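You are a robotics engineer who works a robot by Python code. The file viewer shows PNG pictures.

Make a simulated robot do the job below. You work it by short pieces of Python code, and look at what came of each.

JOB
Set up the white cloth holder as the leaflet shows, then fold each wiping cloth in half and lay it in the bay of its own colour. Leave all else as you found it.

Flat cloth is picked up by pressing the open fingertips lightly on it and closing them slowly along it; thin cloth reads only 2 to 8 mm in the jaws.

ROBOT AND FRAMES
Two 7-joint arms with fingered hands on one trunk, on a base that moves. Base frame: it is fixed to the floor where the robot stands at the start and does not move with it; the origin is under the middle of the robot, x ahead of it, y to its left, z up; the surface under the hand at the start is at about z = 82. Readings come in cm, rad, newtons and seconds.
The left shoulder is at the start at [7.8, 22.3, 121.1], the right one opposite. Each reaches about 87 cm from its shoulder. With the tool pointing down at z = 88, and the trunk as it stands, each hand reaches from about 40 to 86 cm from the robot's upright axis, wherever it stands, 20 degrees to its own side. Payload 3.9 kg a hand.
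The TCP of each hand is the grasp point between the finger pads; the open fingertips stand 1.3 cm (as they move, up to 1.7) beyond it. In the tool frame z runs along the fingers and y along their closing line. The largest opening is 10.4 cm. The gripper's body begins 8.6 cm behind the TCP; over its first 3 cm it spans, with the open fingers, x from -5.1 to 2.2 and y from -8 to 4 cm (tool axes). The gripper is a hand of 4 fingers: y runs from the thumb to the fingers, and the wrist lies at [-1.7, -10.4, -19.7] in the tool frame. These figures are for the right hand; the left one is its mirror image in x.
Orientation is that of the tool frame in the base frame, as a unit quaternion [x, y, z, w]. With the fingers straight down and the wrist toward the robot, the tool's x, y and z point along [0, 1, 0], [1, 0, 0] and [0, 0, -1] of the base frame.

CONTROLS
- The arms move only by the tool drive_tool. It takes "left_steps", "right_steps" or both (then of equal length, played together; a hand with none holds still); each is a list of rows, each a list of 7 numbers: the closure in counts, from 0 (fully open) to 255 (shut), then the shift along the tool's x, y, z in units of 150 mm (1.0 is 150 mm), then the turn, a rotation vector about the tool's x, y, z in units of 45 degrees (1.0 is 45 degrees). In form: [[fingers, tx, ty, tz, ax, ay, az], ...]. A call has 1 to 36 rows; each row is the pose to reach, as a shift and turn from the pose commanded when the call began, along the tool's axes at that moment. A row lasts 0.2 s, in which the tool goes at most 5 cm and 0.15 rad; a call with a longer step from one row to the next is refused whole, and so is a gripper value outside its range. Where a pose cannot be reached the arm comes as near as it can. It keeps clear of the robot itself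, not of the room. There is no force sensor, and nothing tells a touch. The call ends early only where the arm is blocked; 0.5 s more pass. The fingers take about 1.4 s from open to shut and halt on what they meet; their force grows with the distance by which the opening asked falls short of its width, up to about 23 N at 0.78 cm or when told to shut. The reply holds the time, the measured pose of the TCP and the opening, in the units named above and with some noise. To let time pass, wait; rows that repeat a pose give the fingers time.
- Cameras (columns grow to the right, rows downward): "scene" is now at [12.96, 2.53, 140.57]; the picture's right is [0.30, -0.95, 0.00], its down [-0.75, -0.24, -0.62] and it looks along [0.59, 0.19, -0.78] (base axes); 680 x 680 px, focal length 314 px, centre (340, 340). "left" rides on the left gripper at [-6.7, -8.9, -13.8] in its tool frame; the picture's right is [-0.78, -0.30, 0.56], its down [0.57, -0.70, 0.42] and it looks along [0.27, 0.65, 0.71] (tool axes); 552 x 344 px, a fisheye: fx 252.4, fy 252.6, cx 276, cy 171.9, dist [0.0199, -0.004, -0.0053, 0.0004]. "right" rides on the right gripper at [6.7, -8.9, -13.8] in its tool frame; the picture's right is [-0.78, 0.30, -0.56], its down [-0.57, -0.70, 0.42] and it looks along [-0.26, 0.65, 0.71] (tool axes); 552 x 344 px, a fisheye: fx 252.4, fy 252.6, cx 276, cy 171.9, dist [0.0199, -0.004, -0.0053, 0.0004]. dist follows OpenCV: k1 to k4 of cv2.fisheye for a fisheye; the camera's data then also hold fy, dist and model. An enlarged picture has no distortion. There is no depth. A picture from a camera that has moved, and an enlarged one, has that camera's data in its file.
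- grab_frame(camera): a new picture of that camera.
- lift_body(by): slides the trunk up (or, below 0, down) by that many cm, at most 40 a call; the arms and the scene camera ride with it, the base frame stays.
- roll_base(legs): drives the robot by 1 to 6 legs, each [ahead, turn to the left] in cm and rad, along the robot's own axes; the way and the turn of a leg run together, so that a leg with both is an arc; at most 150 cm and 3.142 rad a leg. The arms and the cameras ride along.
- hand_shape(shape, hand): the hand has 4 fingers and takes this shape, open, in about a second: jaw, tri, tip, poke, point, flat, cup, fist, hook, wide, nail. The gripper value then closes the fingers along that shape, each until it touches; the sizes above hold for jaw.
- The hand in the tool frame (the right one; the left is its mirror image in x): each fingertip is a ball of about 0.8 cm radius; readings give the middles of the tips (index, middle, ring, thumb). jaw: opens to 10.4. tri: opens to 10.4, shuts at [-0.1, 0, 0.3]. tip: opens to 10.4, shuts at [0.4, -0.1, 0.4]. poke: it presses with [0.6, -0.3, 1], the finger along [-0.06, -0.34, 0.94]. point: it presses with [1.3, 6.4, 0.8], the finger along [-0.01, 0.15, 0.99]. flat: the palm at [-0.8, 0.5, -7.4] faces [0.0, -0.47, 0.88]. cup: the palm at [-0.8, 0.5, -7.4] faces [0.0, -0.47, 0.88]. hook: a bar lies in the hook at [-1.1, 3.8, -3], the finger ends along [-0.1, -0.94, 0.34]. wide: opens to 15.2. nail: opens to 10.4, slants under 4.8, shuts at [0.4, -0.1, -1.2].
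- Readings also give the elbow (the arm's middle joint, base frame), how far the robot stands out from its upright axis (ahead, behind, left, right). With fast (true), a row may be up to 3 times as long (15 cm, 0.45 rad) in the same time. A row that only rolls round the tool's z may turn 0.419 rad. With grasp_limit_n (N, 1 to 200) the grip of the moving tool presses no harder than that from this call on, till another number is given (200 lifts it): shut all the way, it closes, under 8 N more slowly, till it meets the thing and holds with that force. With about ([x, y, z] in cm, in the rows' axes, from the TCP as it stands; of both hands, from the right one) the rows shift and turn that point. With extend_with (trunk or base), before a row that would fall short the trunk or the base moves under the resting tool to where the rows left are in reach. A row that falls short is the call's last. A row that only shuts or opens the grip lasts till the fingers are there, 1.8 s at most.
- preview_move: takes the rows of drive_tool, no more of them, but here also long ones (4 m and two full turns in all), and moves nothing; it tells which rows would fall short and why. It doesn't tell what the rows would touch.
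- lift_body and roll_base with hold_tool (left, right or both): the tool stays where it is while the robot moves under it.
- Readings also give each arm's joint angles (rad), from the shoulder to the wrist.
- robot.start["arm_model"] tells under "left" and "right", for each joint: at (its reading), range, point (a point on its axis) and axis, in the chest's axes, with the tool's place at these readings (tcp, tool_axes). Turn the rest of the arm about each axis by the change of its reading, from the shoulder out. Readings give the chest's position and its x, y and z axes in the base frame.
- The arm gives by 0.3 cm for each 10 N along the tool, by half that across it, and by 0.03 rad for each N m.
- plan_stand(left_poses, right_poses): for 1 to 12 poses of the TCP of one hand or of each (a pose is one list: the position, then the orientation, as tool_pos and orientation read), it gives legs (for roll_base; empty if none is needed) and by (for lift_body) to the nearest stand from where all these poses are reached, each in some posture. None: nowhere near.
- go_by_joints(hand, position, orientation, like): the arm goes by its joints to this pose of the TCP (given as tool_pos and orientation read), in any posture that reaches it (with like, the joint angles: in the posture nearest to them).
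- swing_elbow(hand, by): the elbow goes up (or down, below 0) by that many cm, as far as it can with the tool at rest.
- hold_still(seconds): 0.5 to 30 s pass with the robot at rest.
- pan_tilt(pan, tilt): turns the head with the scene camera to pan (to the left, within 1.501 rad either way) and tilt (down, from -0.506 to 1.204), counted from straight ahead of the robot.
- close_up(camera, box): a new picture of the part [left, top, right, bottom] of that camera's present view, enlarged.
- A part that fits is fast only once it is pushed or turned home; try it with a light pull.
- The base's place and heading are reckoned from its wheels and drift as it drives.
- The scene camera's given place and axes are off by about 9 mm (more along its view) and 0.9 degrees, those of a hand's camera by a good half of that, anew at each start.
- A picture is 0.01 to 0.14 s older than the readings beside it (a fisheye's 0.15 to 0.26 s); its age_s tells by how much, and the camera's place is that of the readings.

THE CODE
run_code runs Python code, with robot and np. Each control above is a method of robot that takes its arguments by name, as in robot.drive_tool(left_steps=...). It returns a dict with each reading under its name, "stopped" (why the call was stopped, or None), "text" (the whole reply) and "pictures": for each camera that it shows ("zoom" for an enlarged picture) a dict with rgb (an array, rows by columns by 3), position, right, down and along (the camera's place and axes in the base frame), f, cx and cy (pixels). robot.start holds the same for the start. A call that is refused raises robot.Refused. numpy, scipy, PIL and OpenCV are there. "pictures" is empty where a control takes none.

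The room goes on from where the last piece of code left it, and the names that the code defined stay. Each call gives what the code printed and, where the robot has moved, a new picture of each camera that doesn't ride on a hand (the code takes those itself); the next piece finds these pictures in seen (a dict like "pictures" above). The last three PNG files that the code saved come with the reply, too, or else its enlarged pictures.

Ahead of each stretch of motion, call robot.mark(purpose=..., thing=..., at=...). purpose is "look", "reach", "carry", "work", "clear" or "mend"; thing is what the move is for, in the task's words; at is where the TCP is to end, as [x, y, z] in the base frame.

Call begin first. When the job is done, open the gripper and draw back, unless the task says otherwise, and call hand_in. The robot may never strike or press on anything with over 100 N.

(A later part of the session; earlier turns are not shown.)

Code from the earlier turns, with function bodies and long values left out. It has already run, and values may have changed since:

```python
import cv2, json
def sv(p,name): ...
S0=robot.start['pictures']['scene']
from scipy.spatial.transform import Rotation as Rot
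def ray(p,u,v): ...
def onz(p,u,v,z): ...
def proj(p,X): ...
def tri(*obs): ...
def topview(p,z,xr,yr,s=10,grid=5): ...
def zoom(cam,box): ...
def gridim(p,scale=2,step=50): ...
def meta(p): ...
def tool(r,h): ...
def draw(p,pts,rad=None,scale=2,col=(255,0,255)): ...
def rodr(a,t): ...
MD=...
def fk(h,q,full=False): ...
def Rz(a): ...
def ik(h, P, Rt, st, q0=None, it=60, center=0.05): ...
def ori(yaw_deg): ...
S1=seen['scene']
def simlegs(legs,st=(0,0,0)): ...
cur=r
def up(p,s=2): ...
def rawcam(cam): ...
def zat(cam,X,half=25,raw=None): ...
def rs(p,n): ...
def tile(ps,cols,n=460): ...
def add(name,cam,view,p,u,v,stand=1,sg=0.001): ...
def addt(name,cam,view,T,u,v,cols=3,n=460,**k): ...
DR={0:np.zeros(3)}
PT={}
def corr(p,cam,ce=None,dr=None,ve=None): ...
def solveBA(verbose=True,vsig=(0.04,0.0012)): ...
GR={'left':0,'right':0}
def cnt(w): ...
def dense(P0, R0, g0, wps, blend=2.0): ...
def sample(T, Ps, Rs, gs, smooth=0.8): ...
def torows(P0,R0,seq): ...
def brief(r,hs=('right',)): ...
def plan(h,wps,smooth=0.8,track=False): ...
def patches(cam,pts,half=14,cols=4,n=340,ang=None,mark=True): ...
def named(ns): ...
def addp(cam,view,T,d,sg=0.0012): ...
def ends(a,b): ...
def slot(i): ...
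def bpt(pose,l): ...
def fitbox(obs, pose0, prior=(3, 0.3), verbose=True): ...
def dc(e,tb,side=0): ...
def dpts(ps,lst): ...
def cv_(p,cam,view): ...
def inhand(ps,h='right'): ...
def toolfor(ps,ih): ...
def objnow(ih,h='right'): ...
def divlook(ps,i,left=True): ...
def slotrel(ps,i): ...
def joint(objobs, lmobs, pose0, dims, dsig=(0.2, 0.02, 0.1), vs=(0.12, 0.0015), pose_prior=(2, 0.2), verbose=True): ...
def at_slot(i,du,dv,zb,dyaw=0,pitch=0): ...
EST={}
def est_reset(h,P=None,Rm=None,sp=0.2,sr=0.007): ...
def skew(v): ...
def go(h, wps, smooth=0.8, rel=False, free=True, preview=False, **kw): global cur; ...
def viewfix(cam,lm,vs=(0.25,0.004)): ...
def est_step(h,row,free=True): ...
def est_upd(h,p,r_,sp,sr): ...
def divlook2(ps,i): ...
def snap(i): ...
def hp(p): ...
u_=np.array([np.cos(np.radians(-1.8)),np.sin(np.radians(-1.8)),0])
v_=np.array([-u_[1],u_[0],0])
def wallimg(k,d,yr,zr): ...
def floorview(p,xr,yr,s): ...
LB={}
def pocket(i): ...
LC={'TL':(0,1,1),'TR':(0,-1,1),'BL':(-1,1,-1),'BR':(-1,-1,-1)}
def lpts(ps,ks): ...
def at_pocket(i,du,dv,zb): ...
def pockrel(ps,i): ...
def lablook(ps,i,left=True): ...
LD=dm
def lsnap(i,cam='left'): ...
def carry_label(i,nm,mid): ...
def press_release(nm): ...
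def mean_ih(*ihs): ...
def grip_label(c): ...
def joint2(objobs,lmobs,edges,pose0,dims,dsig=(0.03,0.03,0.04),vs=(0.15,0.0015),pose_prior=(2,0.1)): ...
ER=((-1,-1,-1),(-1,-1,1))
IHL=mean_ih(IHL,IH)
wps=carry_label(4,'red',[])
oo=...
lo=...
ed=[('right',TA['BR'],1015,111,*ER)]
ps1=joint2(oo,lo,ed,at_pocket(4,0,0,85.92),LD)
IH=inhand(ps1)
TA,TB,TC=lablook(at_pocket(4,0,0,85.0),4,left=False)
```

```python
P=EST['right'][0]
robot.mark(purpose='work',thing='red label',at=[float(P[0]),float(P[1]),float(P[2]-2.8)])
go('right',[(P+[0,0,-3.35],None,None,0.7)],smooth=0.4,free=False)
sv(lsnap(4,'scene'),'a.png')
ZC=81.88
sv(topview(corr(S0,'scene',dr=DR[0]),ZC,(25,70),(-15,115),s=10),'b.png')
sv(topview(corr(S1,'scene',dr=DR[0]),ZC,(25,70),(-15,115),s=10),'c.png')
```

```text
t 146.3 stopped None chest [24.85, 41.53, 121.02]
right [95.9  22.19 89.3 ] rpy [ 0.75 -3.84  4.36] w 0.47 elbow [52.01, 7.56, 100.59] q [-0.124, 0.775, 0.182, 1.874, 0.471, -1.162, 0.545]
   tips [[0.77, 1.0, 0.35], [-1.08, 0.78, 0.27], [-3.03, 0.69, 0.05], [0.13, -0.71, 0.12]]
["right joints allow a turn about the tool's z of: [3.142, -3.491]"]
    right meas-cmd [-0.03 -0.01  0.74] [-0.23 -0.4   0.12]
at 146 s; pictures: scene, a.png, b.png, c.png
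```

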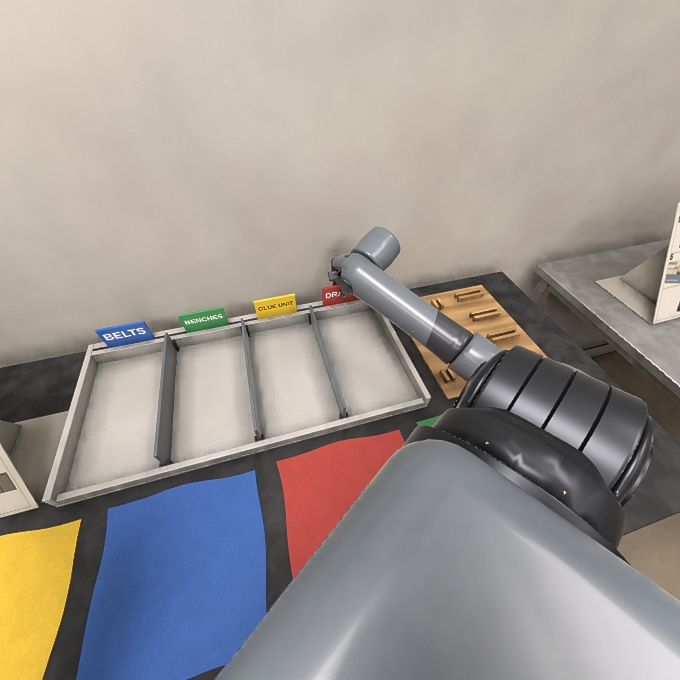

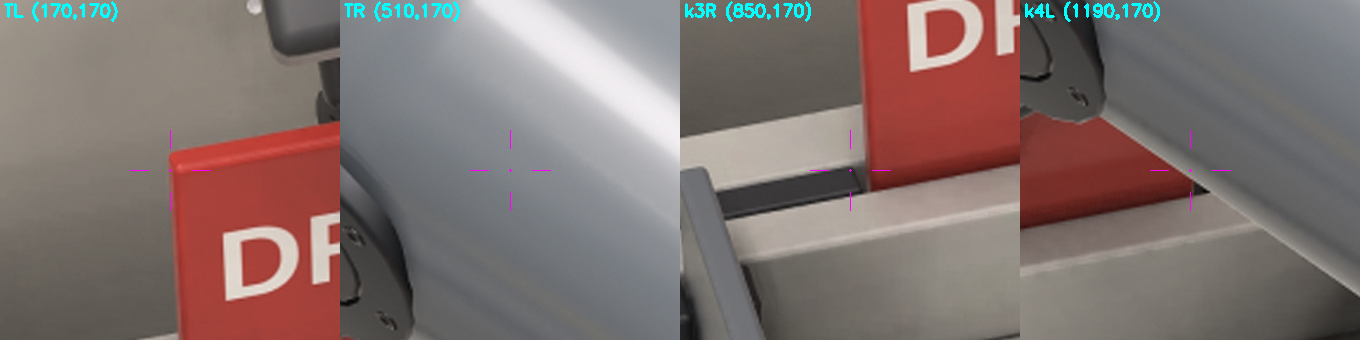

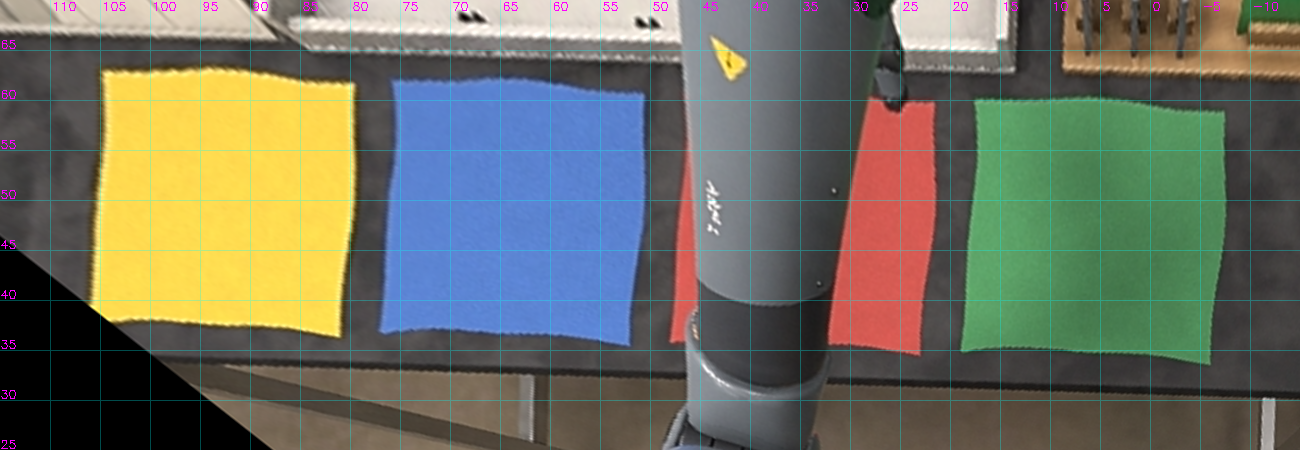

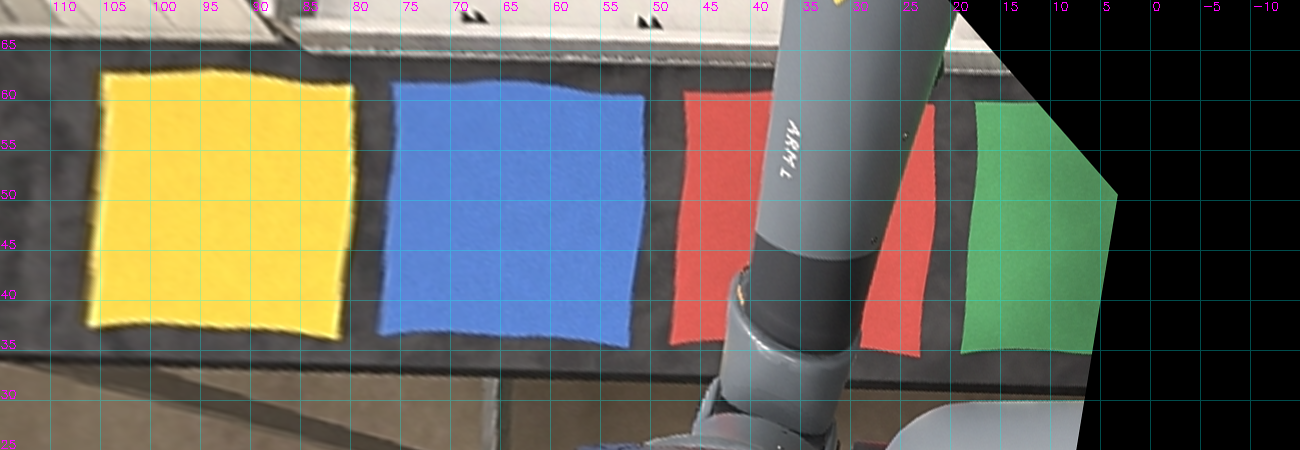

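```python
import time
CL={'green':np.array([46.85,5.8]),'red':np.array([47.8,34.8]),'blue':np.array([48.7,63.8]),'yellow':np.array([49.6,92.8])}
BAY={'blue':1,'green':2,'yellow':3,'red':4}
s2c=slot(2)[0]
def bayc(i): p=s2c+(2.5-i)*17*v_; p=p.copy(); p[2]=82.36; return p
print([bayc(i) for i in (1,2,3,4)])
def pair(c,z,far,yaw=-1.8,half=8.7):
    d=np.array([np.cos(np.radians(yaw)),np.sin(np.radians(yaw)),0]); c=np.array([c[0],c[1],z])
    return {h:(c+d*half*(1 if h==far else -1),ori(yaw+(90 if h=='right' else -90))) for h in ('left','right')}
def segd(a,b,c,d):
    t=np.linspace(0,1,8)[:,None]; A=a+(b-a)*t; B=c+(d-c)*t; return np.linalg.norm(A[:,None]-B[None],axis=2).min()
def evalpair(pp,st,verbose=False):
    out={}; sc=1e9
    for h,(P,Rt) in pp.items():
        q,err,mg,el=ik(h,P,Rt,st,it=35); w=P+Rt@np.array([-1.7 if h=='right' else 1.7,-10.4,-19.7])
        wl=Rz(-st[2])@(w-[st[0],st[1],st[3]])
        body=np.linalg.norm(np.maximum(np.abs(wl-[0,0,-7])-[11.5,17,17],0))-7
        out[h]=(q,err,mg,el,w,body,P)
        sc=min(sc,mg-err,(q[3]-0.25),body/15,(el[2]-90)/15)
    L_,R_=out['left'],out['right']
    dd=min(segd(L_[3],L_[4],R_[3],R_[4]),segd(L_[3],L_[4],R_[4],R_[6]),segd(R_[3],R_[4],L_[4],L_[6]))
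    sc=min(sc,(dd-12)/12)
    if verbose:
        for h in out: print('    ',h,out[h][0],'err %.2f mg %.2f'%(out[h][1],out[h][2]),'el',out[h][3],'body %.1f'%out[h][5],'dd %.1f'%dd)
    return sc
def job(nm,far):
    b=bayc(BAY[nm]); return [pair(CL[nm],83,far),pair(CL[nm],99,far),pair(b+3*v_,99,far),pair(b-3*v_,85,far),pair(b+3*v_,85,far)]
t0=time.time()
for st,far,nms in (((20,55,0.31,123),'right',('yellow','blue')),((20,42,-0.31,123),'left',('green','red'))):
    for nm in nms:
        print(nm,[round(evalpair(pp,st),2) for pp in job(nm,far)])
print(time.time()-t0)
```

```text
[array([80.85, 73.67, 82.36]), array([80.31, 56.67, 82.36]), array([79.78, 39.68, 82.36]), array([79.24, 22.69, 82.36])]
yellow [np.float64(0.35), np.float64(0.17), np.float64(0.46), np.float64(0.11), np.float64(0.33)]
blue [np.float64(0.03), np.float64(-11.82), np.float64(0.49), np.float64(0.45), np.float64(-1.85)]
green [np.float64(0.23), np.float64(0.04), np.float64(0.3), np.float64(0.34), np.float64(0.12)]
red [np.float64(0.02), np.float64(-12.0), np.float64(0.62), np.float64(-1.31), np.float64(0.48)]
0.42603540420532227
at 146 s; pictures: none, as the robot has not moved
```

```python
from scipy.optimize import minimize
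def colclear(st):
    cs=[np.array([st[0],st[1],0])+Rz(st[2])@np.array(c) for c in ((-3.5,11,0),(-3.5,-11,0),(-23,11,0),(-23,-11,0))]
    return min(31.0+0.031*c[1]-c[0] for c in cs)
def score(st,pps): return min([evalpair(pp,st) for pp in pps]+[(colclear(st)-3)/8,(st[3]-112)/10,(147-st[3])/10])
t0=time.time(); rng=np.random.default_rng(0); BEST={}
for nm in CL:
    for far in ('left','right'):
        pps=job(nm,far); yc=(CL[nm][1]+bayc(BAY[nm])[1])/2
        best=(-99,None)
        for k in range(70):
            st=np.array([rng.uniform(12,27),yc+rng.uniform(-25,25),rng.uniform(-0.7,0.7),rng.uniform(118,140)]) if k<30 else best[1]+rng.normal(size=4)*[2,4,0.1,3]
            s=score(st,pps)
            if s>best[0]: best=(s,st)
        BEST[nm,far]=best; print(nm,far,round(best[0],2),best[1])
print(time.time()-t0)
```

```text
green left 0.3 [ 16.65  54.09  -0.42 116.75]
green right 0.03 [ 18.9   33.83   0.52 125.69]
red left 0.13 [ 15.32   8.48  -0.26 119.31]
red right 0.21 [ 20.69  -1.88   0.55 126.97]
blue left 0.11 [ 20.53  93.77  -0.6  128.99]
blue right 0.16 [ 20.68  92.25   0.03 117.03]
yellow left -0.01 [ 26.27  64.66  -0.61 135.63]
yellow right 0.34 [ 24.87  47.58   0.39 120.7 ]
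67.3336718082428
at 146 s; pictures: none, as the robot has not moved
```

```python
st0=(25,41.6,0.53,121)
for pp in job('yellow','right'): print(round(evalpair(pp,st0,True),2))
def sc_early(st,pps,th=0.2):
    s=(colclear(st)-3)/8
    for pp in pps:
        if s<th: break
        s=min(s,evalpair(pp,st))
    return s
MAP={}; t0=time.time()
for nm,far in (('blue','right'),('red','left'),('red','right'),('green','left')):
    pps=job(nm,far)
    for ph,sel,xs in (('pick',[pps[1],pps[0]],(0,6,12,18)),('place',[pps[3],pps[4],pps[2]],(20,25))):
        ok=[]
        for x in xs:
            for y in range(22,70,7):
                for th in (-0.5,-0.25,0,0.25,0.5):
                    s=sc_early((x,y,th,121),sel)
                    if s>=0.28: ok.append((x,y,th,round(float(s),2)))
        MAP[nm,far,ph]=ok; print(nm,far,ph,ok)
print(time.time()-t0)
```

```text
left [ 0.2   1.3  -0.44  1.79  1.9  -1.54 -1.81] err 0.00 mg 0.47 el [ 11.52  91.13 112.91] body 37.5 dd 24.8
     right [ 1.12 -0.07 -1.29  1.01  0.83 -0.79  0.38] err 0.00 mg 0.33 el [ 59.35  47.33 108.26] body 31.9 dd 24.8
0.33
     left [ 0.23  1.58 -0.2   1.92  2.24 -1.67 -1.68] err 0.00 mg 0.34 el [  9.88  91.78 121.72] body 37.5 dd 24.8
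     right [ 1.34  0.07 -1.13  1.29  0.97 -1.07  0.45] err 0.00 mg 0.47 el [ 63.48  47.25 114.84] body 31.9 dd 24.8
0.34
     left [ 1.27  0.21 -1.05  1.58  1.63 -1.27 -0.64] err 0.00 mg 0.61 el [ 47.01  76.58 114.12] body 29.0 dd 24.8
     right [ 0.36  1.13 -0.13  1.86  1.58 -1.35 -0.55] err 0.00 mg 0.66 el [ 64.03   9.35 110.54] body 39.4 dd 24.8
0.61
     left [ 1.12 -0.02 -1.24  1.32  1.46 -1.08 -0.76] err 0.00 mg 0.38 el [ 46.54  70.41 108.34] body 25.9 dd 24.8
     right [ 0.11  0.93 -0.06  1.73  1.42 -1.28 -0.85] err 0.00 mg 0.73 el [ 58.8    8.96 104.03] body 39.7 dd 24.8
0.38
     left [ 1.04  0.11 -1.17  1.41  1.46 -1.16 -0.83] err 0.00 mg 0.51 el [ 44.73  74.07 107.14] body 29.0 dd 24.8
     right [ 0.23  0.86 -0.18  1.71  1.33 -1.25 -0.75] err 0.00 mg 0.75 el [ 60.78  12.1  103.14] body 39.4 dd 24.8
0.51
blue right pick [(0, 29, 0.5, 0.46), (0, 36, 0.25, 0.45), (0, 36, 0.5, 0.53), (0, 43, 0.25, 0.36), (0, 43, 0.5, 0.58), (0, 50, 0.25, 0.32), (0, 50, 0.5, 0.55), (0, 57, 0.25, 0.33), (0, 57, 0.5, 0.46), (0, 64, 0.25, 0.39), (0, 64, 0.5, 0.42), (6, 22, 0.5, 0.41), (6, 29, 0.25, 0.39), (6, 29, 0.5, 0.48), (6, 36, 0.5, 0.43), (6, 43, 0.5, 0.34), (6, 50, 0.5, 0.3), (12, 22, 0.5, 0.42), (12, 29, 0.5, 0.36), (18, 22, 0.25, 0.28), (18, 22, 0.5, 0.39)]
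blue right place [(20, 50, 0.5, 0.4), (20, 57, 0.5, 0.52), (20, 64, 0.25, 0.48), (20, 64, 0.5, 0.49), (25, 57, 0.25, 0.58), (25, 64, 0.25, 0.61), (25, 64, 0.5, 0.3)]
red left pick [(0, 22, -0.5, 0.34), (0, 22, -0.25, 0.58), (0, 22, 0, 0.36), (0, 29, -0.5, 0.41), (0, 29, -0.25, 0.43), (0, 36, -0.5, 0.42), (0, 36, -0.25, 0.32), (0, 43, -0.5, 0.47), (0, 50, -0.5, 0.48), (0, 57, -0.5, 0.53), (0, 57, -0.25, 0.31), (0, 64, -0.5, 0.55), (0, 64, -0.25, 0.41), (6, 22, -0.25, 0.34), (6, 57, -0.5, 0.29), (6, 64, -0.5, 0.39)]
red left place [(20, 22, -0.5, 0.34), (20, 22, -0.25, 0.56), (20, 29, -0.5, 0.48), (20, 29, -0.25, 0.6), (20, 36, -0.5, 0.6), (20, 36, -0.25, 0.38), (20, 43, -0.5, 0.59), (25, 22, -0.25, 0.59), (25, 22, 0, 0.4), (25, 29, -0.25, 0.56), (25, 29, 0, 0.32), (25, 36, -0.5, 0.28), (25, 36, -0.25, 0.52), (25, 43, -0.5, 0.31), (25, 43, -0.25, 0.53), (25, 50, -0.5, 0.34)]
red right pick [(0, 22, 0.25, 0.28), (0, 22, 0.5, 0.5), (0, 29, 0.25, 0.3), (0, 29, 0.5, 0.42), (0, 36, 0.25, 0.37), (0, 36, 0.5, 0.38), (0, 43, 0.25, 0.49), (0, 43, 0.5, 0.4), (0, 50, 0, 0.43), (0, 50, 0.25, 0.55), (0, 57, -0.25, 0.41), (0, 57, 0, 0.54), (0, 57, 0.25, 0.33), (0, 64, -0.25, 0.46), (0, 64, 0, 0.4), (6, 43, 0.25, 0.28), (6, 50, 0.25, 0.34), (6, 57, 0, 0.47), (6, 57, 0.25, 0.39), (6, 64, -0.5, 0.3), (6, 64, -0.25, 0.5), (6, 64, 0, 0.41), (12, 57, 0, 0.34), (12, 64, -0.25, 0.41), (12, 64, 0, 0.41), (18, 64, -0.25, 0.34)]
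red right place [(20, 22, 0.25, 0.61), (20, 22, 0.5, 0.36), (20, 29, 0, 0.43), (20, 29, 0.25, 0.53), (20, 36, 0, 0.51), (20, 36, 0.25, 0.35), (20, 43, 0, 0.32), (25, 22, 0, 0.34), (25, 22, 0.25, 0.5), (25, 29, 0, 0.42), (25, 29, 0.25, 0.53), (25, 36, -0.25, 0.31), (25, 36, 0, 0.54), (25, 36, 0.25, 0.44), (25, 43, 0, 0.53), (25, 50, 0, 0.33)]
green left pick [(0, 22, -0.5, 0.45), (0, 29, -0.5, 0.5), (0, 29, -0.25, 0.28), (0, 36, -0.5, 0.54), (0, 36, -0.25, 0.39), (0, 43, -0.5, 0.47), (6, 36, -0.5, 0.37), (6, 43, -0.5, 0.49), (6, 43, -0.25, 0.32), (6, 50, -0.5, 0.41), (12, 43, -0.5, 0.34), (12, 50, -0.5, 0.43), (18, 50, -0.5, 0.39)]
green left place [(20, 43, -0.25, 0.3), (20, 50, -0.25, 0.49), (20, 57, -0.5, 0.32), (20, 57, -0.25, 0.56), (20, 64, -0.5, 0.47), (20, 64, -0.25, 0.57), (25, 29, 0, 0.29), (25, 36, 0, 0.44), (25, 43, -0.25, 0.42), (25, 43, 0, 0.5), (25, 50, -0.5, 0.29), (25, 50, -0.25, 0.57), (25, 50, 0, 0.55), (25, 57, -0.5, 0.36), (25, 57, -0.25, 0.6), (25, 57, 0, 0.43), (25, 64, -0.5, 0.39), (25, 64, -0.25, 0.59), (25, 64, 0, 0.36)]
26.90881085395813
at 146 s; pictures: none, as the robot has not moved
```

```python
P0,Rr=EST['right'][:2]
robot.mark(purpose='clear',thing='red label',at=[86,27,101])
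go('right',[(P0+[0,0,0.65],None,None,0.8),(P0+[0,0,0.7],None,cnt(2.0),0.05),(P0+[0,0,0.72],None,cnt(2.0),0.01),(P0+[-0.4,0,6.5],None,None,2.0),([86,27,101],ori(15),cnt(4.5),3.5)],smooth=0.6)
ims=[lsnap(i,'scene') for i in (1,2,3,4)]
sv(np.vstack(ims),'labels')
```

```text
t 149.9 stopped None chest [25.12, 41.47, 120.93]
right [ 86.12  26.97 101.06] rpy [ 0.09  0.07 14.95] w 4.26 elbow [51.91, 5.37, 102.75] q [-0.188, 0.853, 0.356, 2.328, 0.717, -1.559, 0.538]
   tips [[0.93, 3.04, 0.45], [-1.04, 3.01, 0.38], [-3.16, 3.02, 0.17], [-0.07, -3.03, 0.28]]
["right joints allow a turn about the tool's z of: [0.873, -3.84]"]
    right meas-cmd [ 0.12 -0.03  0.06] [ 0.07  0.09 -0.05]
Traceback (most recent call last):
  File "code95", line 5, in <module>
    sv(np.vstack(ims),'labels')
    ~~^^^^^^^^^^^^^^^^^^^^^^^^^
  File "code1", line 6, in sv
    Image.fromarray(p['rgb'] if isinstance(p,dict) else p).save(name)
    ~~~~~~~~~~~~~~~~~~~~~~~~~~~~~~~~~~~~~~~~~~~~~~~~~~~~~~~~~~~^^^^^^
ValueError: unknown file extension:
at 150 s; pictures: scene, 982_zoom.png, 983_zoom.png, 984_zoom.png
```

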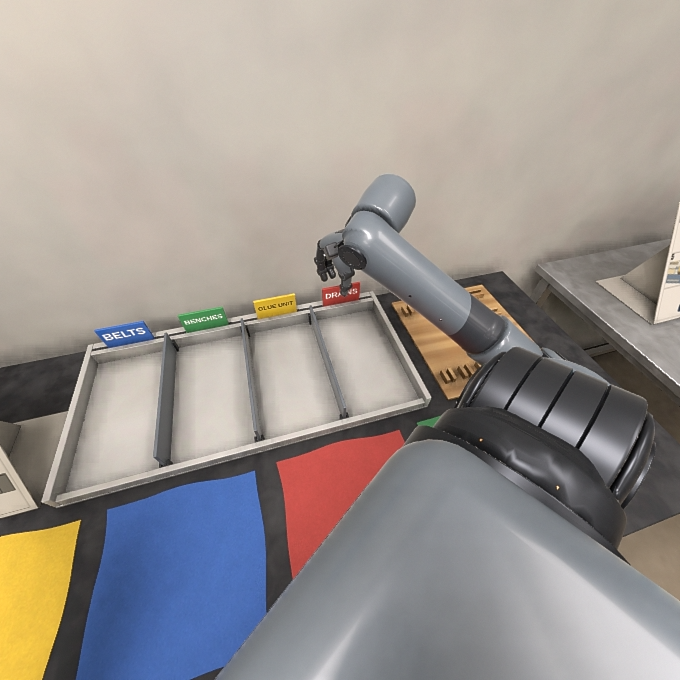

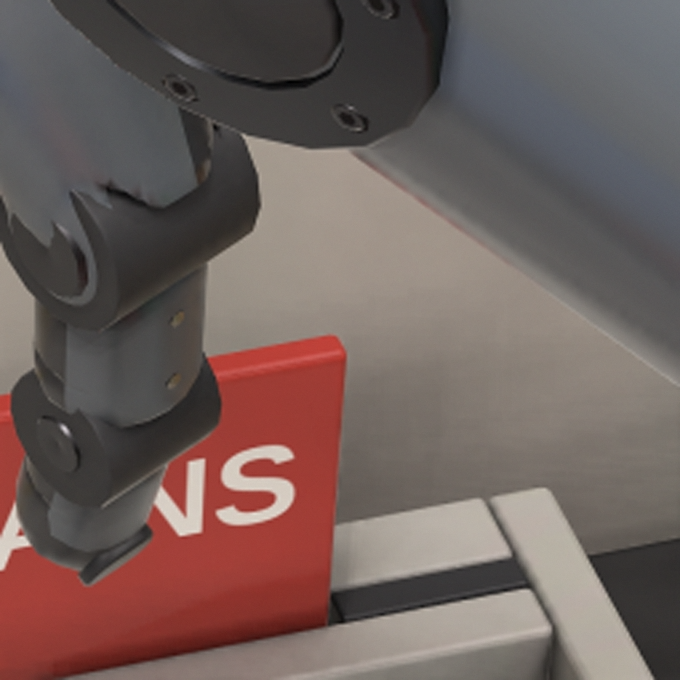

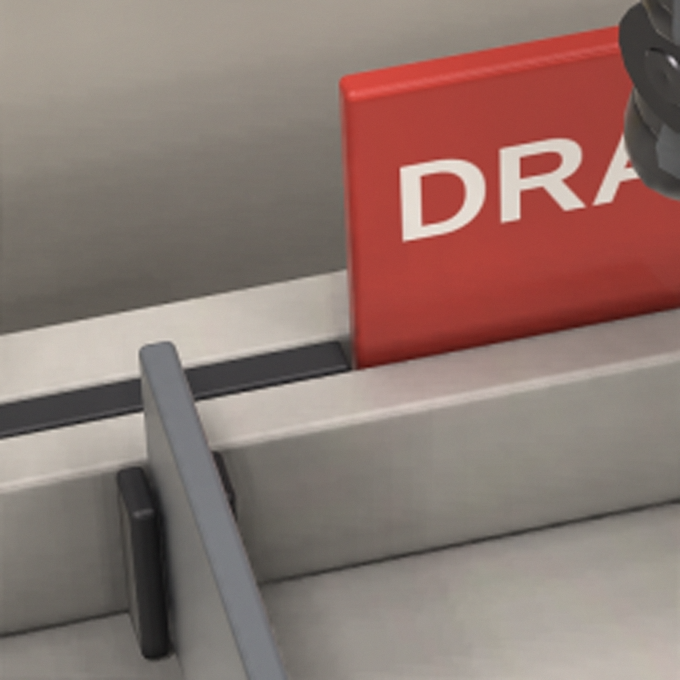

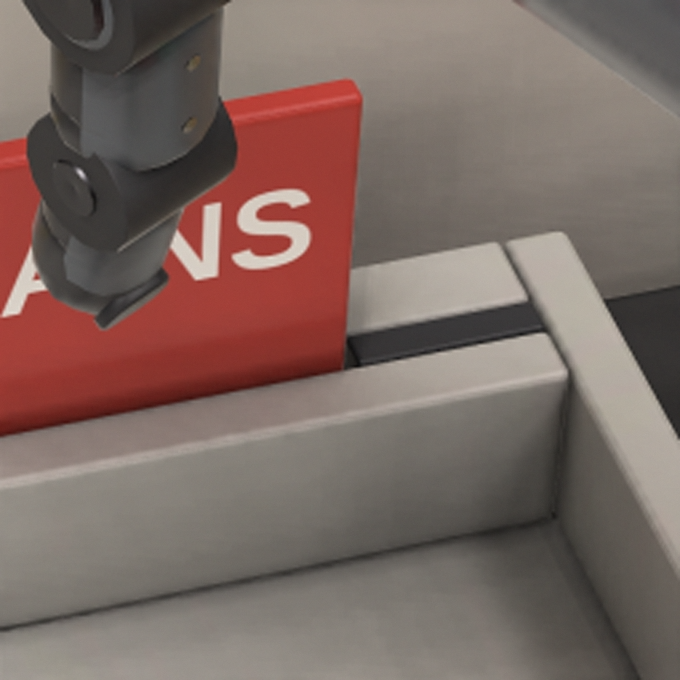

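```python
sv(np.vstack(ims),'labels.png')
p=corr(rawcam('scene'),'scene')
sv(topview(p,ZC,(30,100),(0,110),s=10),'top.png')
pl=robot.grab_frame(camera='left')['pictures']['left']; sv(pl,'left.png')
```

```text
at 150 s; pictures: labels.png, top.png, left.png
```

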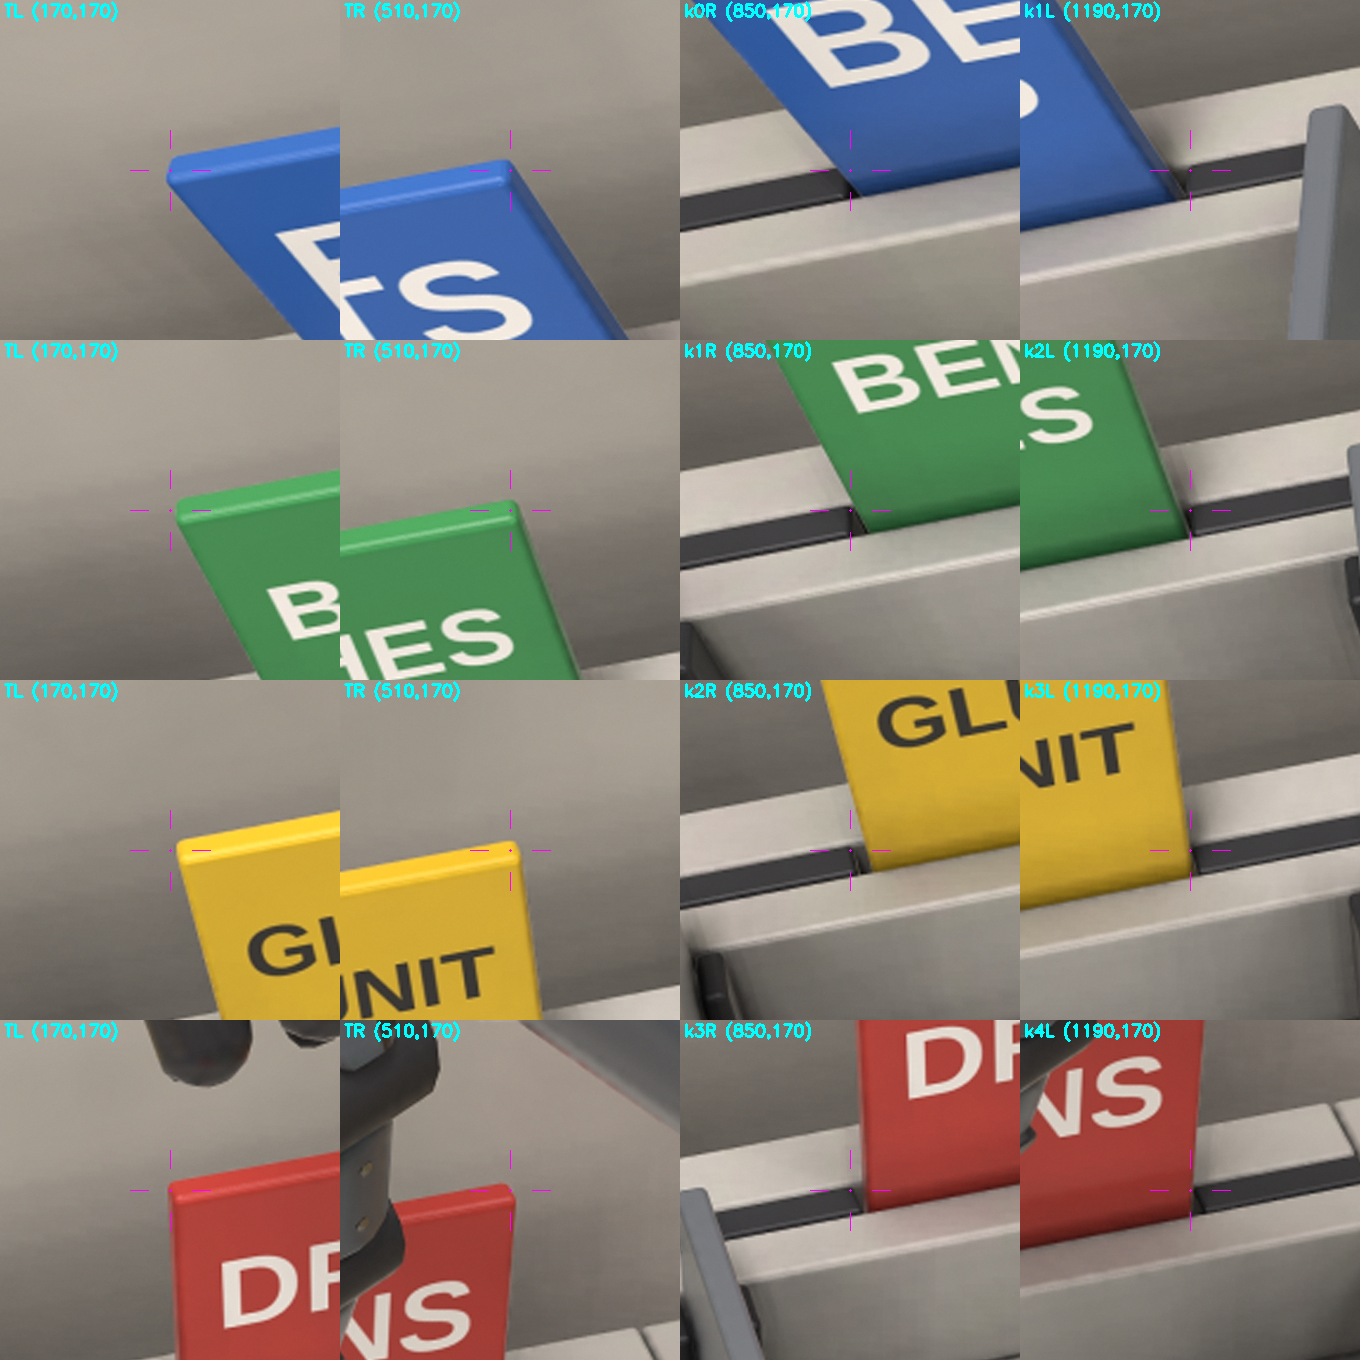

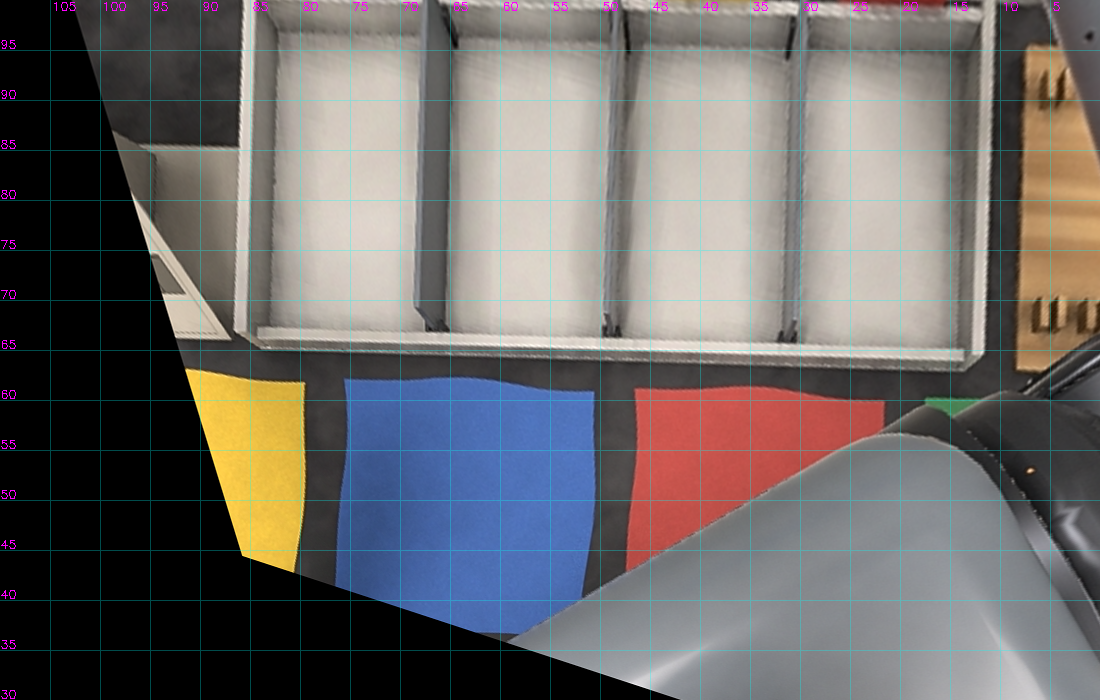

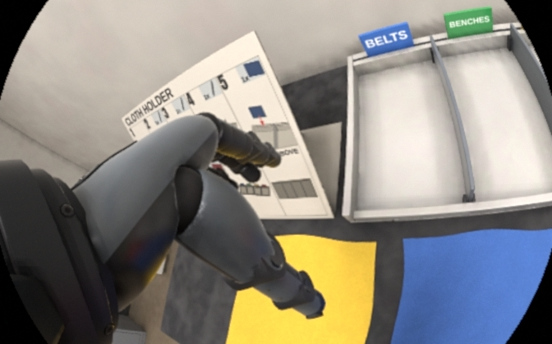

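```python
robot.mark(purpose='look',thing='yellow cloth',at=[86,27,101])
cur=robot.pan_tilt(pan=0.1,tilt=0.92)
p=corr(rawcam('scene'),'scene')
sv(topview(p,ZC,(30,100),(20,115),s=11),'top.png')
z=zat('scene',(72,105,95),half=95); sv(z,'leaf.png')
```

```text
at 152 s; pictures: scene, top.png, leaf.png
```

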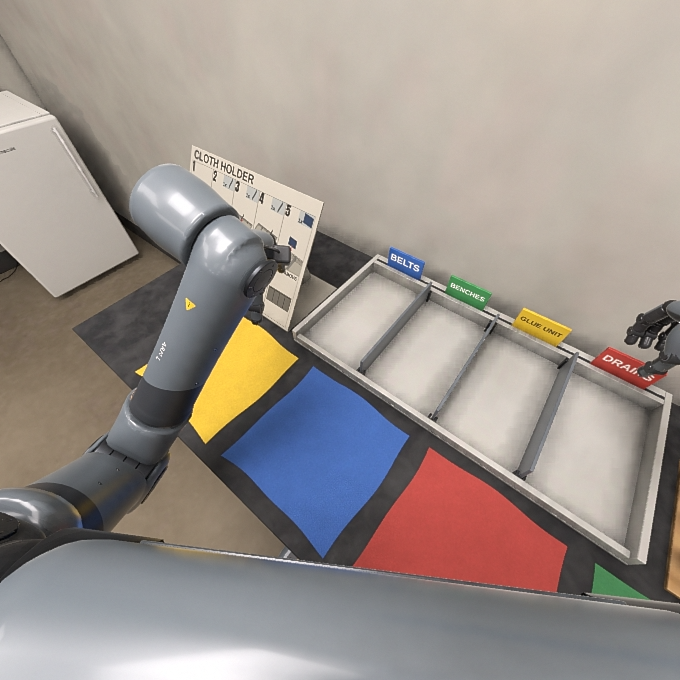

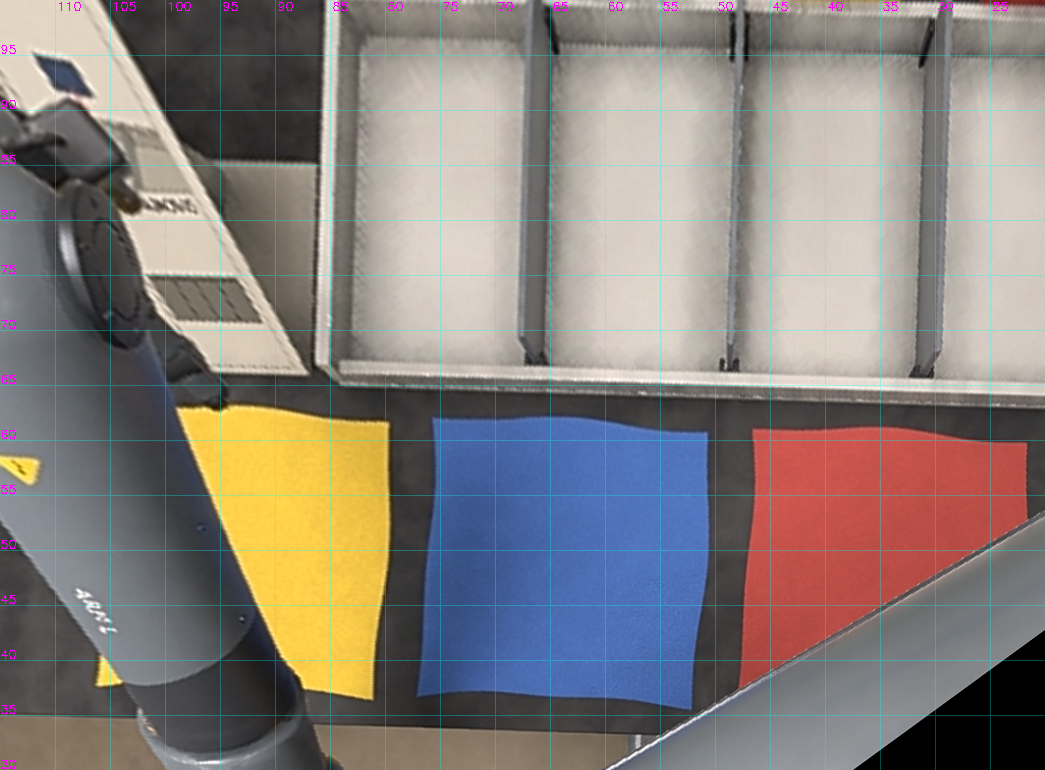

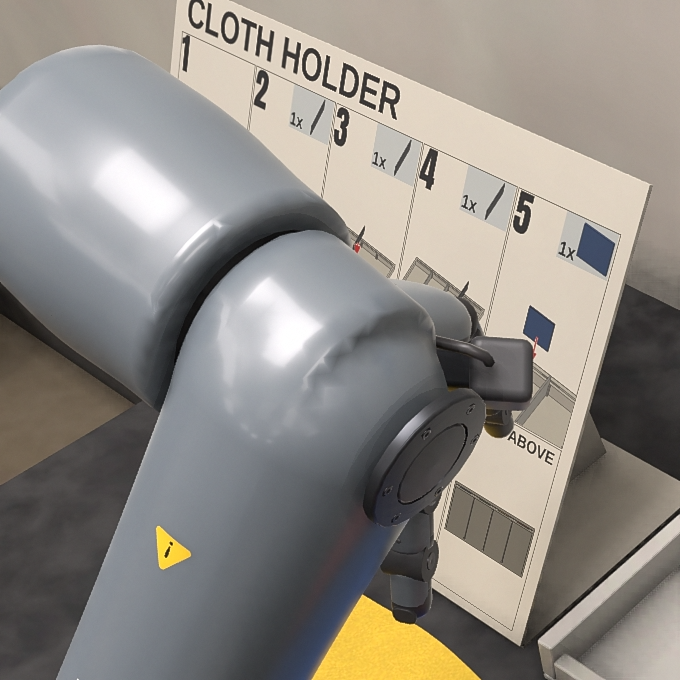

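```python
HS=('left','right')
def plan2(wps,smooth=0.8,start=None):
    # wps: list of ({h:(P,R|None)},grip|None|{h:grip},speed[,min rows]); both hands share the clock
    S={h:([np.array((start or EST)[h][0],float)],[(start or EST)[h][1]],[GR[h]]) for h in HS}; T=[0]
    for w in wps:
        dt=w[3] if len(w)>3 else 0.05
        for h in HS:
            Ps,Rs,gs=S[h]; t=w[0].get(h)
            Ps.append(Ps[-1] if t is None else np.array(t[0],float)); Rs.append(Rs[-1] if t is None or t[1] is None else t[1])
            g=w[1].get(h) if isinstance(w[1],dict) else w[1]; gs.append(gs[-1] if g is None else g)
            ang=np.linalg.norm(Rot.from_matrix(Rs[-2].T@Rs[-1]).as_rotvec())
            dt=max(dt,np.linalg.norm(Ps[-1]-Ps[-2])/w[2],ang/0.125,abs(gs[-1]-gs[-2])/36)
        T.append(T[-1]+dt)
    seq={h:sample(np.array(T),np.array(S[h][0]),S[h][1],np.array(S[h][2],float),smooth=smooth) for h in HS}
    return {h:torows(S[h][0][0],S[h][1][0],seq[h]) for h in HS},seq
def go2(wps,smooth=0.8,free=True,preview=False,**kw):
    global cur
    rows,seq=plan2(wps,smooth)
    if preview:
        print(len(rows['left']),robot.preview_move(left_steps=rows['left'],right_steps=rows['right'])['text'].split('\nclock')[0]); return seq
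    assert len(rows['left'])<=36,len(rows['left'])
    cur=robot.drive_tool(left_steps=rows['left'],right_steps=rows['right'],**kw); brief(cur,HS)
    bad=cur['stopped'] or 'short' in cur['text']
    if bad: print('!!!',cur['text'])
    for h in HS:
        GR[h]=rows[h][-1][0]
        if bad: est_reset(h)
        else: est_step(h,rows[h][-1],free)
    return cur
# average a few readings for the left hand's pose
rs=[robot.grab_frame(camera='scene') for _ in range(6)]
print([k for k in rs[0].keys()])
est_reset('left')
if 'left_tool_pos' in rs[0]:
    print(np.array([r['left_tool_pos'] for r in rs]))
    for r in rs: est_upd('left',*tool(r,'left'),0.2,0.005)
print(EST['left'][0])
G0=cnt(4.3)
cy=np.array(CL['yellow'][:2])
wp=[({'right':([63,68,99],ori(62)),'left':([46,90,98],ori(-50))},{'left':90,'right':G0},4.2),
    (pair(cy,89,'right',-3.3),G0,4.2),(pair(cy,85.5,'right',-3.3),G0,2.0)]
seq=go2(wp,preview=True)
st=(24.95,41.6,0.53,121)
for k in range(0,len(seq['left']),4): print(k,seq['left'][k][0],seq['right'][k][0],'%.2f'%evalpair({h:seq[h][k][:2] for h in HS},st))
evalpair(pair(cy,83,'right',-3.3),st,True)
```

```text
['stopped', 'text', 'taken', 'pictures']
[ 58.57  81.07 104.92]
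23 every row is in reach
left fingertips at the last pose, as now bent (base frame): [[39.3, 87.5, 85.3], [41.6, 87.3, 85.2], [44.0, 87.2, 85.6], [41.2, 99.4, 85.5]]
right fingertips at the last pose, as now bent (base frame): [[57.6, 95.3, 85.0], [59.6, 95.2, 85.0], [61.7, 95.1, 85.3], [58.2, 89.3, 85.1]]
0 [ 58.52  81.1  104.89] [ 85.94  27.14 101.  ] 0.04
4 [ 54.88  83.69 102.89] [ 79.26  39.04 100.42] -0.01
8 [ 50.49  86.81 100.47] [71.22 53.35 99.72] 0.01
12 [46.16 89.87 97.9 ] [63.44 67.7  98.74] 0.24
16 [42.94 91.99 92.58] [60.16 82.63 92.98] 0.49
20 [40.91 93.3  86.41] [58.29 92.3  86.41] 0.38
     left [ 0.23  1.3  -0.47  1.78  1.9  -1.55 -1.83] err 0.00 mg 0.46 el [ 11.85  91.3  113.08] body 37.8 dd 24.8
     right [ 1.11 -0.06 -1.29  1.03  0.8  -0.81  0.43] err 0.00 mg 0.34 el [ 59.42  47.04 107.98] body 31.5 dd 24.8
at 152 s; pictures: scene
```

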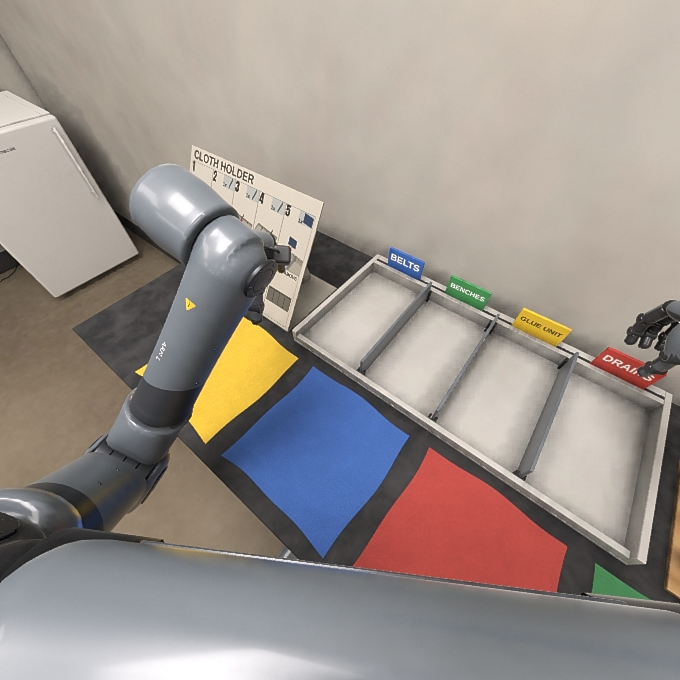

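```python
for k in (0,4,8,12): print(k); evalpair({h:seq[h][k][:2] for h in HS},st,True)
print(MD['right']['rng'].T, MD['left']['rng'].T)
for h in HS:
    q=np.array(cur[h+'_joint angles'])
    for k in range(0,len(seq[h]),2):
        q,err,mg,el=ik(h,*seq[h][k][:2],st,q0=q,it=12,center=0.01); print(h,k,q,'%.2f %.2f'%(err,mg),el)
```

```text
0
     left [ 0.54  1.11 -0.5   2.48  0.77 -1.63  1.13] err 0.00 mg 0.04 el [ 19.67  92.1  111.25] body 20.1 dd 61.0
     right [-0.34  1.09  0.38  2.34  0.84 -1.38  0.68] err 0.00 mg 0.18 el [ 51.32   1.07 108.81] body 27.4 dd 61.0
4
     left [ 0.16  1.13 -0.12  2.48  1.   -1.38  0.54] err 0.00 mg 0.03 el [ 12.23  89.92 109.18] body 21.5 dd 55.9
     right [-0.14  1.12  0.05  2.51  0.76 -1.42  0.8 ] err 0.01 mg 0.00 el [ 55.43   3.25 108.43] body 20.5 dd 55.9
8
     left [-0.05  1.18  0.15  2.36  1.48 -1.27 -0.21] err 0.00 mg 0.16 el [  7.67  88.54 110.23] body 26.7 dd 48.4
     right [ 0.29  0.78 -0.49  2.5   0.51 -1.64  0.76] err 0.00 mg 0.01 el [ 60.94  15.   101.38] body 17.8 dd 48.4
12
     left [-0.07  1.29  0.17  2.14  1.88 -1.39 -0.89] err 0.00 mg 0.37 el [  6.96  89.31 113.23] body 32.5 dd 40.5
     right [ 0.71  0.59 -0.91  2.27  0.52 -1.56  0.85] err 0.00 mg 0.24 el [ 66.38  26.55 103.77] body 19.9 dd 40.5
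[[-1.15 -0.4  -2.57  0.03 -2.86 -2.01 -3.  ]
 [ 2.97  2.57  2.57  2.51  2.86  2.01  3.  ]] [[-1.15 -0.4  -2.57  0.03 -2.86 -2.01 -3.  ]
 [ 2.97  2.57  2.57  2.51  2.86  2.01  3.  ]]
left 0 [ 0.38  0.4  -0.3   2.39  0.26 -1.99  0.62] 0.00 0.02 [27.04 79.82 97.22]
left 2 [ 0.3   0.45 -0.2   2.43  0.42 -1.91  0.47] 0.00 0.08 [24.22 80.31 96.92]
left 4 [ 0.2   0.51 -0.05  2.45  0.67 -1.82  0.22] 0.00 0.06 [20.57 80.73 96.88]
left 6 [ 0.13  0.57  0.1   2.42  0.93 -1.76 -0.04] 0.00 0.09 [17.68 81.28 97.39]
left 8 [ 0.08  0.63  0.21  2.35  1.18 -1.75 -0.31] 0.00 0.16 [15.44 82.19 98.4 ]
left 10 [ 0.06  0.71  0.27  2.26  1.4  -1.77 -0.57] 0.00 0.24 [13.74 83.43 99.86]
left 12 [ 0.05  0.8   0.28  2.16  1.57 -1.81 -0.83] 0.00 0.20 [ 12.45  84.82 101.63]
left 14 [ 0.04  0.88  0.23  2.06  1.67 -1.84 -1.09] 0.00 0.17 [ 11.6   85.91 103.22]
left 16 [ 0.05  0.96  0.13  1.96  1.72 -1.87 -1.35] 0.00 0.14 [ 11.26  87.01 104.82]
left 18 [ 0.08  1.02  0.02  1.88  1.74 -1.9  -1.6 ] 0.00 0.11 [ 11.35  88.05 106.3 ]
left 20 [ 0.09  1.05 -0.09  1.83  1.71 -1.85 -1.73] 0.00 0.16 [ 11.43  88.31 106.68]
left 22 [ 0.09  1.08 -0.14  1.82  1.72 -1.81 -1.75] 0.00 0.20 [ 11.33  88.65 107.31]
right 0 [-0.2   0.87  0.36  2.33  0.73 -1.55  0.54] 0.00 0.18 [ 51.64   5.06 103.04]
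right 2 [-0.18  0.89  0.25  2.42  0.71 -1.55  0.6 ] 0.00 0.10 [ 52.26   5.21 103.2 ]
right 4 [-0.1   0.96  0.04  2.51  0.69 -1.53  0.7 ] 0.00 0.01 [ 54.77   5.65 104.33]
right 6 [ 0.09  0.61 -0.19  2.51  0.44 -1.74  0.54] 0.00 0.00 [55.12 14.94 97.32]
right 8 [ 0.28  0.76 -0.48  2.5   0.5  -1.66  0.75] 0.00 0.01 [ 60.66  15.31 100.95]
right 10 [ 0.48  0.66 -0.71  2.41  0.47 -1.65  0.79] 0.00 0.10 [ 63.45  20.99 101.26]
right 12 [ 0.65  0.52 -0.87  2.26  0.47 -1.6   0.79] 0.00 0.25 [ 64.85  27.21 101.95]
right 14 [ 0.78  0.39 -0.98  2.01  0.5  -1.45  0.72] 0.00 0.50 [ 64.9   32.65 102.91]
right 16 [ 0.9   0.23 -1.05  1.7   0.56 -1.27  0.61] 0.00 0.63 [ 63.88  38.31 104.42]
right 18 [ 1.04  0.03 -1.11  1.32  0.67 -1.06  0.46] 0.00 0.43 [ 61.31  44.44 106.83]
right 20 [ 1.07 -0.07 -1.15  1.1   0.73 -0.93  0.37] 0.00 0.33 [ 59.3   46.68 107.36]
right 22 [ 1.07 -0.07 -1.17  1.08  0.73 -0.91  0.38] 0.00 0.33 [ 59.15  46.72 107.26]
at 152 s; pictures: none, as the robot has not moved
```

```python
wp=[({'right':([78,55,101],ori(48)),'left':([51,88,101],ori(-22))},{'left':60,'right':G0},4.3),
    ({'right':([61.5,79,95],ori(76)),'left':([43.5,92.5,94],ori(-72))},{'left':125,'right':G0},4.3),
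    (pair(cy,88,'right',-3.3),G0,4.0),(pair(cy,85.0,'right',-3.3),G0,2.0)]
go2(wp,smooth=1.0,preview=True)
robot.mark(purpose='reach',thing='yellow cloth',at=list(map(float,pair(cy,83,'right',-3.3)['right'][0])))
go2(wp,smooth=1.0)
pl=robot.grab_frame(camera='left')['pictures']['left']; pr=robot.grab_frame(camera='right')['pictures']['right']
sv(cv2.resize(np.hstack([pl['rgb'],pr['rgb']]),None,fx=1.4,fy=1.4,interpolation=cv2.INTER_CUBIC),'hands.png')
sv(zat('scene',(49.6,92.8,84),half=110),'z.png')
```

```text
24 every row is in reach
left fingertips at the last pose, as now bent (base frame): [[39.3, 87.5, 84.8], [41.6, 87.3, 84.7], [44.0, 87.2, 85.1], [41.2, 99.4, 85.0]]
right fingertips at the last pose, as now bent (base frame): [[57.6, 95.3, 84.5], [59.6, 95.2, 84.5], [61.7, 95.1, 84.8], [58.2, 89.3, 84.6]]
t 156.8 stopped None chest [25.09, 41.51, 120.93]
left [40.88 93.49 85.  ] rpy [ -0.11  -0.35 -92.98] w 4.43 elbow [11.02, 89.35, 108.87] q [0.112, 1.141, -0.197, 1.799, 1.775, -1.747, -1.765]
   tips [[-0.86, 2.9, 0.42], [1.07, 3.04, 0.45], [3.23, 2.96, 0.01], [0.07, -2.99, 0.3]]
right [58.18 92.25 84.88] rpy [ 0.12 -0.11 86.91] w 4.35 elbow [60.15, 46.79, 108.67] q [1.136, -0.033, -1.285, 1.094, 0.808, -0.841, 0.452]
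   tips [[0.93, 3.04, 0.45], [-1.11, 2.95, 0.38], [-3.15, 2.91, 0.15], [-0.11, -3.1, 0.3]]
["left joints allow a turn about the tool's z of: [1.571, -3.665]", "right joints allow a turn about the tool's z of: [0.698, -0.698]"]
    left meas-cmd [-0.03  0.19  0.  ] [-0.34  0.12  0.32]
    right meas-cmd [-0.11 -0.05 -0.12] [0.12 0.11 0.21]
at 157 s; pictures: scene, hands.png, z.png
```

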